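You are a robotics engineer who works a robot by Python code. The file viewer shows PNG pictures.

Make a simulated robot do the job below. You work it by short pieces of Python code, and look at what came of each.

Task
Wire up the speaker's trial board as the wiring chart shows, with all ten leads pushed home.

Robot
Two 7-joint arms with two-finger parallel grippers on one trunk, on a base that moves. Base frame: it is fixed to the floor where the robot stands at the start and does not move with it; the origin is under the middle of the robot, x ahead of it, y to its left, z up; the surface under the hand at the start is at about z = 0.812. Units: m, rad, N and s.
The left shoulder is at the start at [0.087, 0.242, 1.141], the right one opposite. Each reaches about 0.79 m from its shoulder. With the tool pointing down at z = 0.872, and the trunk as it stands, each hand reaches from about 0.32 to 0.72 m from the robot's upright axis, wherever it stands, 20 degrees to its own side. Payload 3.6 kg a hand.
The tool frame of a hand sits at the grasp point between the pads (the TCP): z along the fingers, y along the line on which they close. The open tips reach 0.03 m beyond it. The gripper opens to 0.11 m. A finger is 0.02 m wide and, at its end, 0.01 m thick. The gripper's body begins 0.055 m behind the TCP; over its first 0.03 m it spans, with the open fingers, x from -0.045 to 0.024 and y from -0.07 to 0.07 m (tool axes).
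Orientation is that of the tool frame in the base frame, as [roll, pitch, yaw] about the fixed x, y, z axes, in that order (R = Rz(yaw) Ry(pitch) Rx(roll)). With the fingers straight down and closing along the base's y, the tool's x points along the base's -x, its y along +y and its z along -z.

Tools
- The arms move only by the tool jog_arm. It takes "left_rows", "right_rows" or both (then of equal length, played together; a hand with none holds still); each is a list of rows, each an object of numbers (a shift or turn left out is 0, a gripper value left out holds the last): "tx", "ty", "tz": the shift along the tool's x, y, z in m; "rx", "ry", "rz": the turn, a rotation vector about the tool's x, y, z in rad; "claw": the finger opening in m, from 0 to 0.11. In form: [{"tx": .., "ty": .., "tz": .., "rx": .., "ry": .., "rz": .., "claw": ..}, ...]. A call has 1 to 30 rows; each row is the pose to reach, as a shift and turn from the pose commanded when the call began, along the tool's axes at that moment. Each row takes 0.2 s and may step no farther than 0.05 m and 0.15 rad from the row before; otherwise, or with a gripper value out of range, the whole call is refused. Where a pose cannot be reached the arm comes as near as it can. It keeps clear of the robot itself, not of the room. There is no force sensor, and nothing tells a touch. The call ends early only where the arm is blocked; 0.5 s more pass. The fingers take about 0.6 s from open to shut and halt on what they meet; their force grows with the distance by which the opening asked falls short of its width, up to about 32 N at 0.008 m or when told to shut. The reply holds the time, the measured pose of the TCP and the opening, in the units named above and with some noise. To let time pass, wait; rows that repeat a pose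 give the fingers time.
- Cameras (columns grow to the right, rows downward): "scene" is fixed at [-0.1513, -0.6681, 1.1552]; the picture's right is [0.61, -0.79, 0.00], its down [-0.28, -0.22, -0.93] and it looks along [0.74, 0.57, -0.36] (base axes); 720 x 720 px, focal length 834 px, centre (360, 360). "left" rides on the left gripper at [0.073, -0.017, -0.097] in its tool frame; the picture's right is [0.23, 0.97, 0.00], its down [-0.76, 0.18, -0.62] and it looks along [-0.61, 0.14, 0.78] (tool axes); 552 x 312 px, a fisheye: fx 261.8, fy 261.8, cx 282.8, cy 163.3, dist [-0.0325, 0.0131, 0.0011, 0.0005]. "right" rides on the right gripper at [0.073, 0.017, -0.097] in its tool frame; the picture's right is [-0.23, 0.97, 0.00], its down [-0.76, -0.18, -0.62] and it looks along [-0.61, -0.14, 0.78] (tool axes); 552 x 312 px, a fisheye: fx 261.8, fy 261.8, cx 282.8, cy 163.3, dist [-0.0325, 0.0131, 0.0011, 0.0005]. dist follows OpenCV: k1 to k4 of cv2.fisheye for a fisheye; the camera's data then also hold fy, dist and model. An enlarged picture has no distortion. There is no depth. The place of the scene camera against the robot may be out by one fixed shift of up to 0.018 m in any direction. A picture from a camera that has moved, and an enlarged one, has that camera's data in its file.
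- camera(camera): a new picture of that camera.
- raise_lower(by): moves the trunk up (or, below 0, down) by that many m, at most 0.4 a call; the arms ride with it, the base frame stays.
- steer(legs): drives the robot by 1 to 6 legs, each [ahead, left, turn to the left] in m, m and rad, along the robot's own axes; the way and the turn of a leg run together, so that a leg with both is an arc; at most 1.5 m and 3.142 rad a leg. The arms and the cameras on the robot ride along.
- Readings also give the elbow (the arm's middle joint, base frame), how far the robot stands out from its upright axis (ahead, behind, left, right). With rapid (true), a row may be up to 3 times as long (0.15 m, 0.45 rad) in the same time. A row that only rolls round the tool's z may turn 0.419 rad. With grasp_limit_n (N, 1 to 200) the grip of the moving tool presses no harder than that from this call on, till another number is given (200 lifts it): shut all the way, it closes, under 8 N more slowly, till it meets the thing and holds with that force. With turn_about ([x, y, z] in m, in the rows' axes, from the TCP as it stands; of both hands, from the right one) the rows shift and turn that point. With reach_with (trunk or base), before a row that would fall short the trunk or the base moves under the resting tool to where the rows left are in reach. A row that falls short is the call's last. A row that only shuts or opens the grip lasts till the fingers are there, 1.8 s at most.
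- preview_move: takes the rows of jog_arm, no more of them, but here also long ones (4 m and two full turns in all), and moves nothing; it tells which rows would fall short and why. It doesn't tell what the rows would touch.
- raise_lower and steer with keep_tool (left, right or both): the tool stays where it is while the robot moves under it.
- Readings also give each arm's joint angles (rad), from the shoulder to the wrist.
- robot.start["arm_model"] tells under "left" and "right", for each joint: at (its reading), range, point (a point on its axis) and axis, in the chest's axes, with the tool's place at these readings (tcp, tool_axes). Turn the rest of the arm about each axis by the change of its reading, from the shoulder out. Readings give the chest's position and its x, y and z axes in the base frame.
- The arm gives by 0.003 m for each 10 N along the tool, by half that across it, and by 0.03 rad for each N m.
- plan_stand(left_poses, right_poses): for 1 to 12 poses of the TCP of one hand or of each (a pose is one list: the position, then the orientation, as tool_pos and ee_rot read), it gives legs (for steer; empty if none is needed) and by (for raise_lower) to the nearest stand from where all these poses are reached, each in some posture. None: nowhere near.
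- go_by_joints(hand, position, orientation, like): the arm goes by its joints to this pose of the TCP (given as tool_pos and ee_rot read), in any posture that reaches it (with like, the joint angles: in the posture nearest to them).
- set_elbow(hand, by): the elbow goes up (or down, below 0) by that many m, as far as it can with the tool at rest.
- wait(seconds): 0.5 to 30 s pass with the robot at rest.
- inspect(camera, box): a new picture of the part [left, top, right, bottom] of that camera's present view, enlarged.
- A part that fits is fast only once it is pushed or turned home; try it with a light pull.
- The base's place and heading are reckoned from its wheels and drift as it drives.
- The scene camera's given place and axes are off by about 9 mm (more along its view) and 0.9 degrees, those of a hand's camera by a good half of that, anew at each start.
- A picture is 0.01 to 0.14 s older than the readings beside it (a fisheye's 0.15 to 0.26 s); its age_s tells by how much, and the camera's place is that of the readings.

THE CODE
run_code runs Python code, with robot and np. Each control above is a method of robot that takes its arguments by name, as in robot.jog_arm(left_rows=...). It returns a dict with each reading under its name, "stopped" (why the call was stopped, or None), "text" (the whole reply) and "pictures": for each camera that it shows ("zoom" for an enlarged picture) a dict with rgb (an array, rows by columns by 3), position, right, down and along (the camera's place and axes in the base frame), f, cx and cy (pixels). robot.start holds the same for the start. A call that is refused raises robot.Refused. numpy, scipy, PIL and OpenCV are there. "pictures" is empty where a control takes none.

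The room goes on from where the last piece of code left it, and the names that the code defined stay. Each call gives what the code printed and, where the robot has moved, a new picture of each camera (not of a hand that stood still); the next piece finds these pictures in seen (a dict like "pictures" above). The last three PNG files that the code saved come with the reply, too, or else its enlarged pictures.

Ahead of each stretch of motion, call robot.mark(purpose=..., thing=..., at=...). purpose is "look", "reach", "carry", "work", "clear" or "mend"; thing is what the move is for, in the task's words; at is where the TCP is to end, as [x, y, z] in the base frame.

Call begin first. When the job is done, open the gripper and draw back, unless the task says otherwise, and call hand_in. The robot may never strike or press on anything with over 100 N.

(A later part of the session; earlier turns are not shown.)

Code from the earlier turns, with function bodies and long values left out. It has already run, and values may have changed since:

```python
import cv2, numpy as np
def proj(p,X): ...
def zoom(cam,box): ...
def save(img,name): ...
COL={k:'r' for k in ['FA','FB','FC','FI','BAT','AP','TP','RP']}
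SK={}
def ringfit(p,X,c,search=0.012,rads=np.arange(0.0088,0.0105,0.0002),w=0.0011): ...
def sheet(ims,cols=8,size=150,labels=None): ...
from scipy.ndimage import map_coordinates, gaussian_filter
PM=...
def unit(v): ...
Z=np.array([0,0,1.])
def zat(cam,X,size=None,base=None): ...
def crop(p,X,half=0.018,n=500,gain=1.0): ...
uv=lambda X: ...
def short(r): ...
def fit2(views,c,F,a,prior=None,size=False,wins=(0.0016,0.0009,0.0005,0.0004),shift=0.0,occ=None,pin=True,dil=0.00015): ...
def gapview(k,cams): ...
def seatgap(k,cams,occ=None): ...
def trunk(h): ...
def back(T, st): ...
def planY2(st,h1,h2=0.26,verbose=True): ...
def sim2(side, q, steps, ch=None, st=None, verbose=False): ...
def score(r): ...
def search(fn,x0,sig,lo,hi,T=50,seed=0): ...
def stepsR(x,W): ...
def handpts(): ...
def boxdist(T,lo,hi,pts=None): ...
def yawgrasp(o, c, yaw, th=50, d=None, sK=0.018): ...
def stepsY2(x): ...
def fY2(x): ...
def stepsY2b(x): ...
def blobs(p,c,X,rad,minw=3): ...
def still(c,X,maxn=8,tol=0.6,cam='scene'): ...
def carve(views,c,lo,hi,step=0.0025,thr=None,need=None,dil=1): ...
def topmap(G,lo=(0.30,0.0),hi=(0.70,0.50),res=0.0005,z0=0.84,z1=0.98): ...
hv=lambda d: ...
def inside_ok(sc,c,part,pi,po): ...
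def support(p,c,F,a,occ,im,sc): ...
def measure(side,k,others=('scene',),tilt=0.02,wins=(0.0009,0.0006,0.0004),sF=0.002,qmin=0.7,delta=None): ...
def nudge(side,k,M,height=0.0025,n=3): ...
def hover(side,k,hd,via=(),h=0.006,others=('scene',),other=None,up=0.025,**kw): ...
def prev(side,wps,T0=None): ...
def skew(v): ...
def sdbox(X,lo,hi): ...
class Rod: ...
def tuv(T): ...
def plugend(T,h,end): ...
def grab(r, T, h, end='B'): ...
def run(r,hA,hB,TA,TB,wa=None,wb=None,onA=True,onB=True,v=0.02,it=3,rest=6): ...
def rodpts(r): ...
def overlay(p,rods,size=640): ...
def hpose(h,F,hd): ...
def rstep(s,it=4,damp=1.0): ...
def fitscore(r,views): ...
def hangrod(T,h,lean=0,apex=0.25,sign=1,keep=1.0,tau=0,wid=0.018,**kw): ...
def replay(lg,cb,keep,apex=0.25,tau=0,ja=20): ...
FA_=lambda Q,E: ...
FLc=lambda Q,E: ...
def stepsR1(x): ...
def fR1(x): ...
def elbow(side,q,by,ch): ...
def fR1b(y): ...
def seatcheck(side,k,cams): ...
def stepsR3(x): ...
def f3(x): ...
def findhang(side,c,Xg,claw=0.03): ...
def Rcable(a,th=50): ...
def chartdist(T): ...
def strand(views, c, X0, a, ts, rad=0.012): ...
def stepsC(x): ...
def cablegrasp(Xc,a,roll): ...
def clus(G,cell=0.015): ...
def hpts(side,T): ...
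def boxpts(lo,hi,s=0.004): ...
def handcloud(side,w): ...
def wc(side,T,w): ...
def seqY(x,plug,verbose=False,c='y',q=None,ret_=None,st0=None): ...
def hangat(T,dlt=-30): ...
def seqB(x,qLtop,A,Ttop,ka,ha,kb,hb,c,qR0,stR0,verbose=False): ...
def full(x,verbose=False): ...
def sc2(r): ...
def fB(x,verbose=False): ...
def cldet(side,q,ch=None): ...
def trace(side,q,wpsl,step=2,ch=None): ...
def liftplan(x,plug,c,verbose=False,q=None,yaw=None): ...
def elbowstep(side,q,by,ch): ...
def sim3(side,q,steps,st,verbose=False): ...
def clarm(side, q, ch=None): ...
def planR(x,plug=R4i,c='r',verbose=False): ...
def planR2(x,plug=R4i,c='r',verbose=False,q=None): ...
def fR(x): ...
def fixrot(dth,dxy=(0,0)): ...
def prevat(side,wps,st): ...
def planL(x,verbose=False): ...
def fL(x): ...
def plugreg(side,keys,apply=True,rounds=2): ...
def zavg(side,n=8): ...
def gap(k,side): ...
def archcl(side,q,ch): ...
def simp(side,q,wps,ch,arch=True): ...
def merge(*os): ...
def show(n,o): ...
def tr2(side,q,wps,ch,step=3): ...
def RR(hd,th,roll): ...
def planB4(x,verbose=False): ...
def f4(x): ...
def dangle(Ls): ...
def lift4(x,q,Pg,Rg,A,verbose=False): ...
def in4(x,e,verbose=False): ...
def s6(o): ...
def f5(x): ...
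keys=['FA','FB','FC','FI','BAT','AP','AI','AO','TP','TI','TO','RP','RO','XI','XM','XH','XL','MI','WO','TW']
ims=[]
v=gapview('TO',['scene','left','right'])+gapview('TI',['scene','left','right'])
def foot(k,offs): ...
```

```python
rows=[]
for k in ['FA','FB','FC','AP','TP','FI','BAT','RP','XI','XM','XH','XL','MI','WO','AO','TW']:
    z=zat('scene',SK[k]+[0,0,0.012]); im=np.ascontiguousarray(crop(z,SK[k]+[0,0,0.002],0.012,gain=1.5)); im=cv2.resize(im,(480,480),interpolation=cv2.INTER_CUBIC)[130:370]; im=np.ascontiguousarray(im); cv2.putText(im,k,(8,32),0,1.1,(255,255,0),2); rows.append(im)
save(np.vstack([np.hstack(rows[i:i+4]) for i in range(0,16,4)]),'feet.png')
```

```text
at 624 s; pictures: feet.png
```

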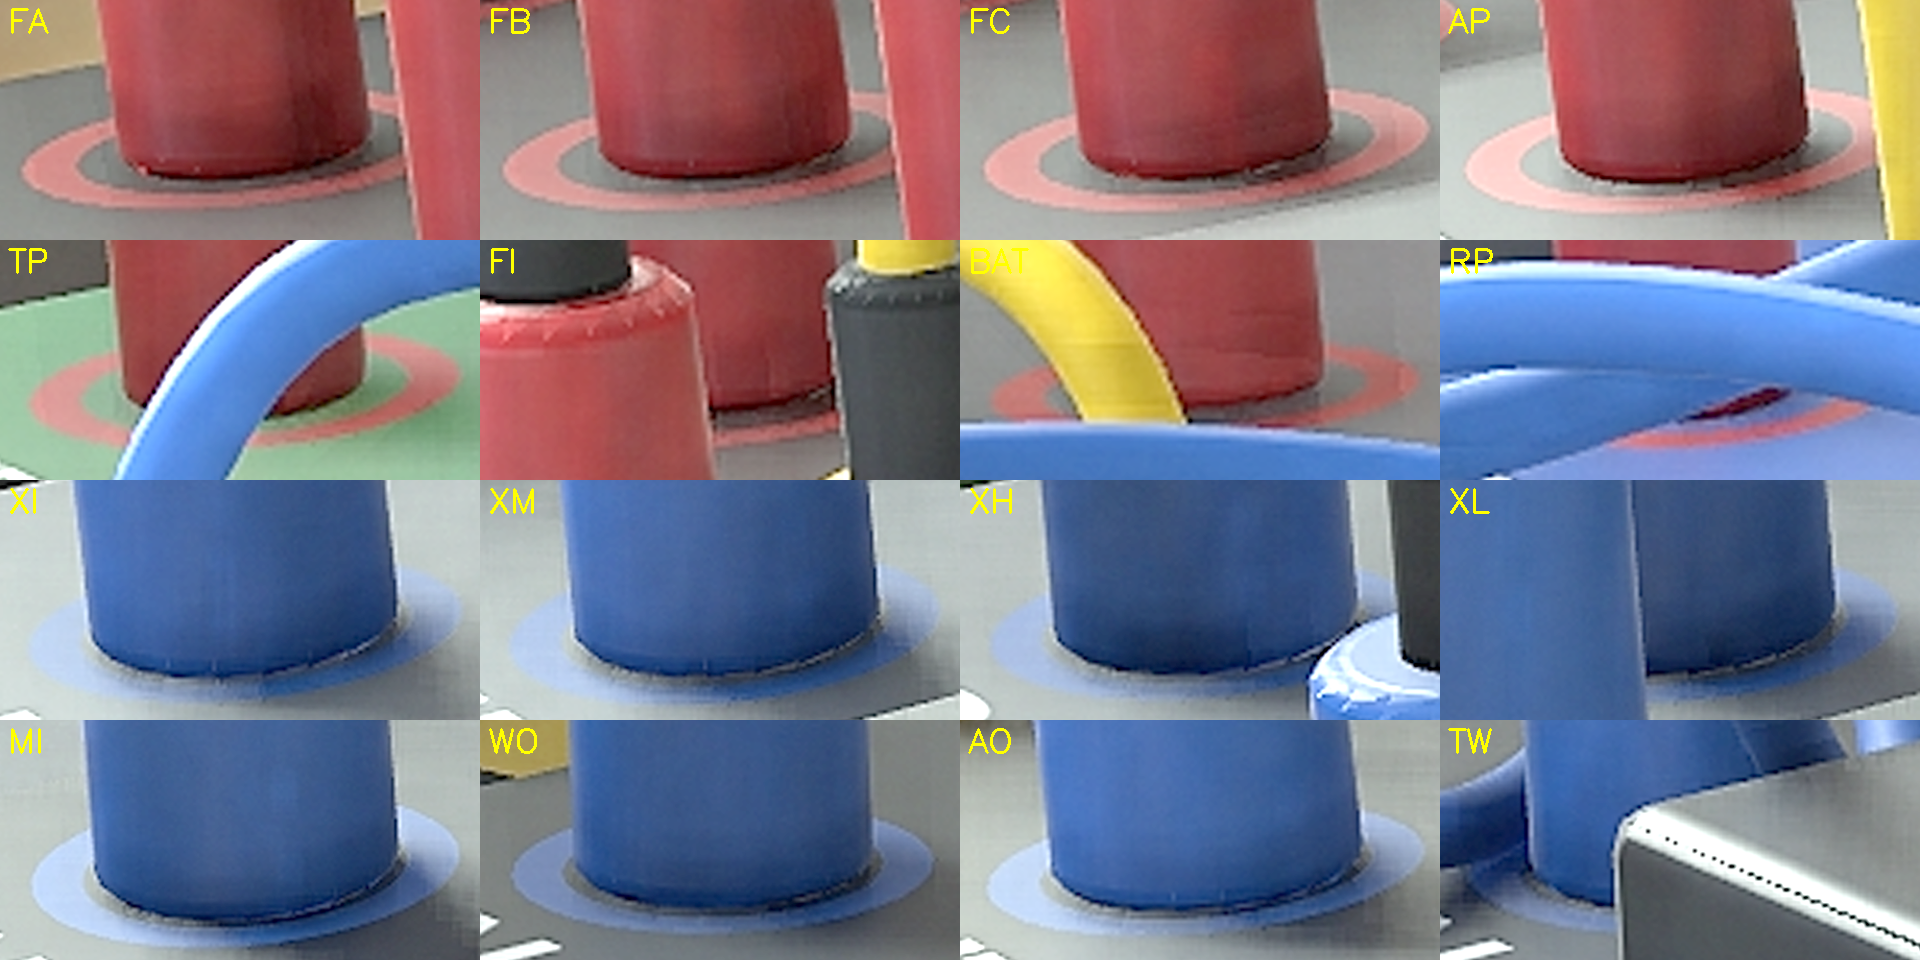

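```python
def fit3(k,cams):
    c=COL[k]; vw=[]
    for cam in cams:
        z=zat(cam,SK[k]+[0,0,0.013])
        if z is None: continue
        Xc,q,r0,vis=ringfit(z,SK[k],c,search=0.004 if cam!='scene' else 0.001,rads=[0.0092,0.0094]); print(k,cam,'ring q %.2f'%q,np.round((Xc-SK[k])*1000,2))
        if cam!='scene': d=unit(SK[k]-z['position']); s=SK[k]-Xc; z=dict(z); z['position']=z['position']+s-(s@d)*d
        vw.append(z)
    o=fit2(vw,c,SK[k],-Z,prior=lambda F,a:np.r_[(F-SK[k])[:2]/0.0004,a[:2]/0.015],pin=False,wins=(0.001,0.0006,0.0004))
    print('  ->',np.round(uv(o['F']-SK[k])*1000,2),np.round(uv(o['a']),3),o['info']); return o['vis']
v=fit3('TO',['scene','left'])+fit3('TI',['scene','left']); save(sheet(v,4,480),'fit.png')
```

```text
TO scene ring q 0.11 [ 0.26 -0.31  0.  ]
TO left ring q 0.63 [-0.77 -0.4   0.  ]
  -> [ 0.22  0.05 -0.08] [-0.006 -0.004 -1.   ] ['11/0.12/-0.02', '75/0.04/-0.01']
TI scene ring q 0.33 [-0.23  0.04  0.  ]
TI left ring q 0.48 [-0.46 -0.27  0.  ]
  -> [-0.01 -0.21 -0.18] [-0.007  0.005 -1.   ] ['43/0.04/-0.09', '50/0.06/0.01']
at 624 s; pictures: fit.png
```

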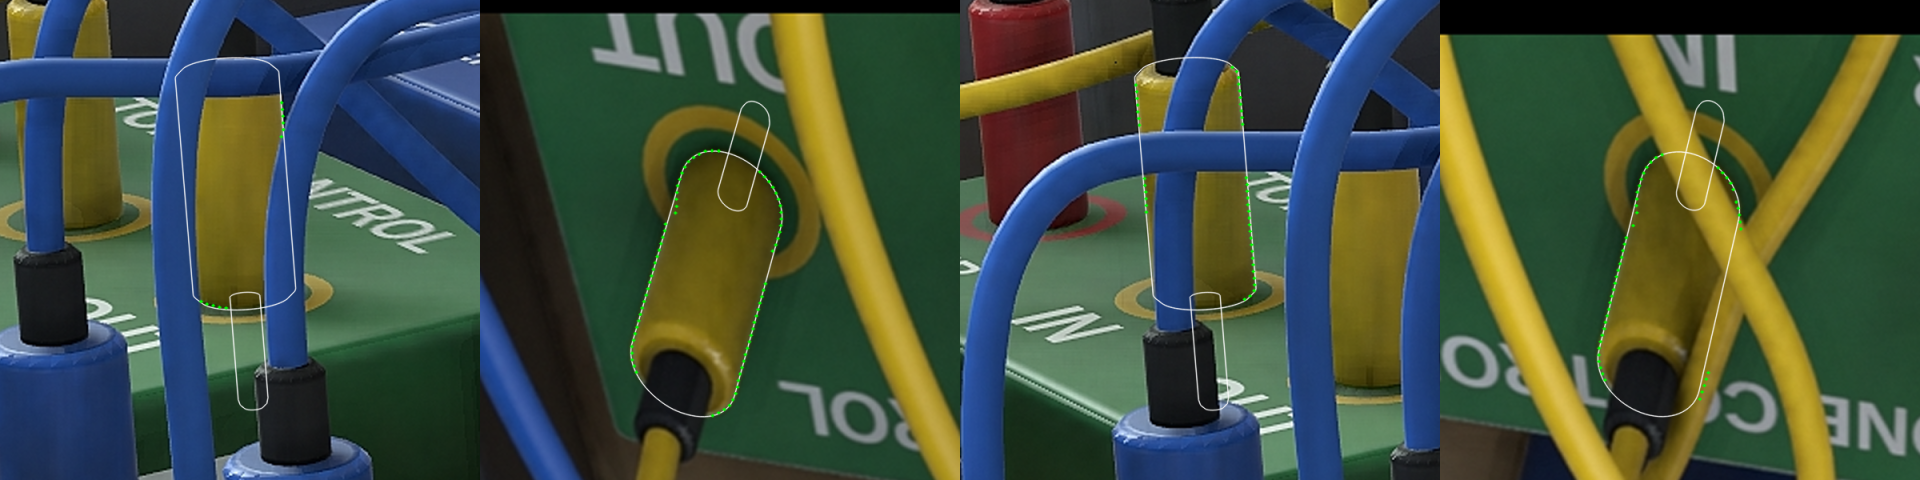

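Request:
hand_in()

```text
Handed in.
```

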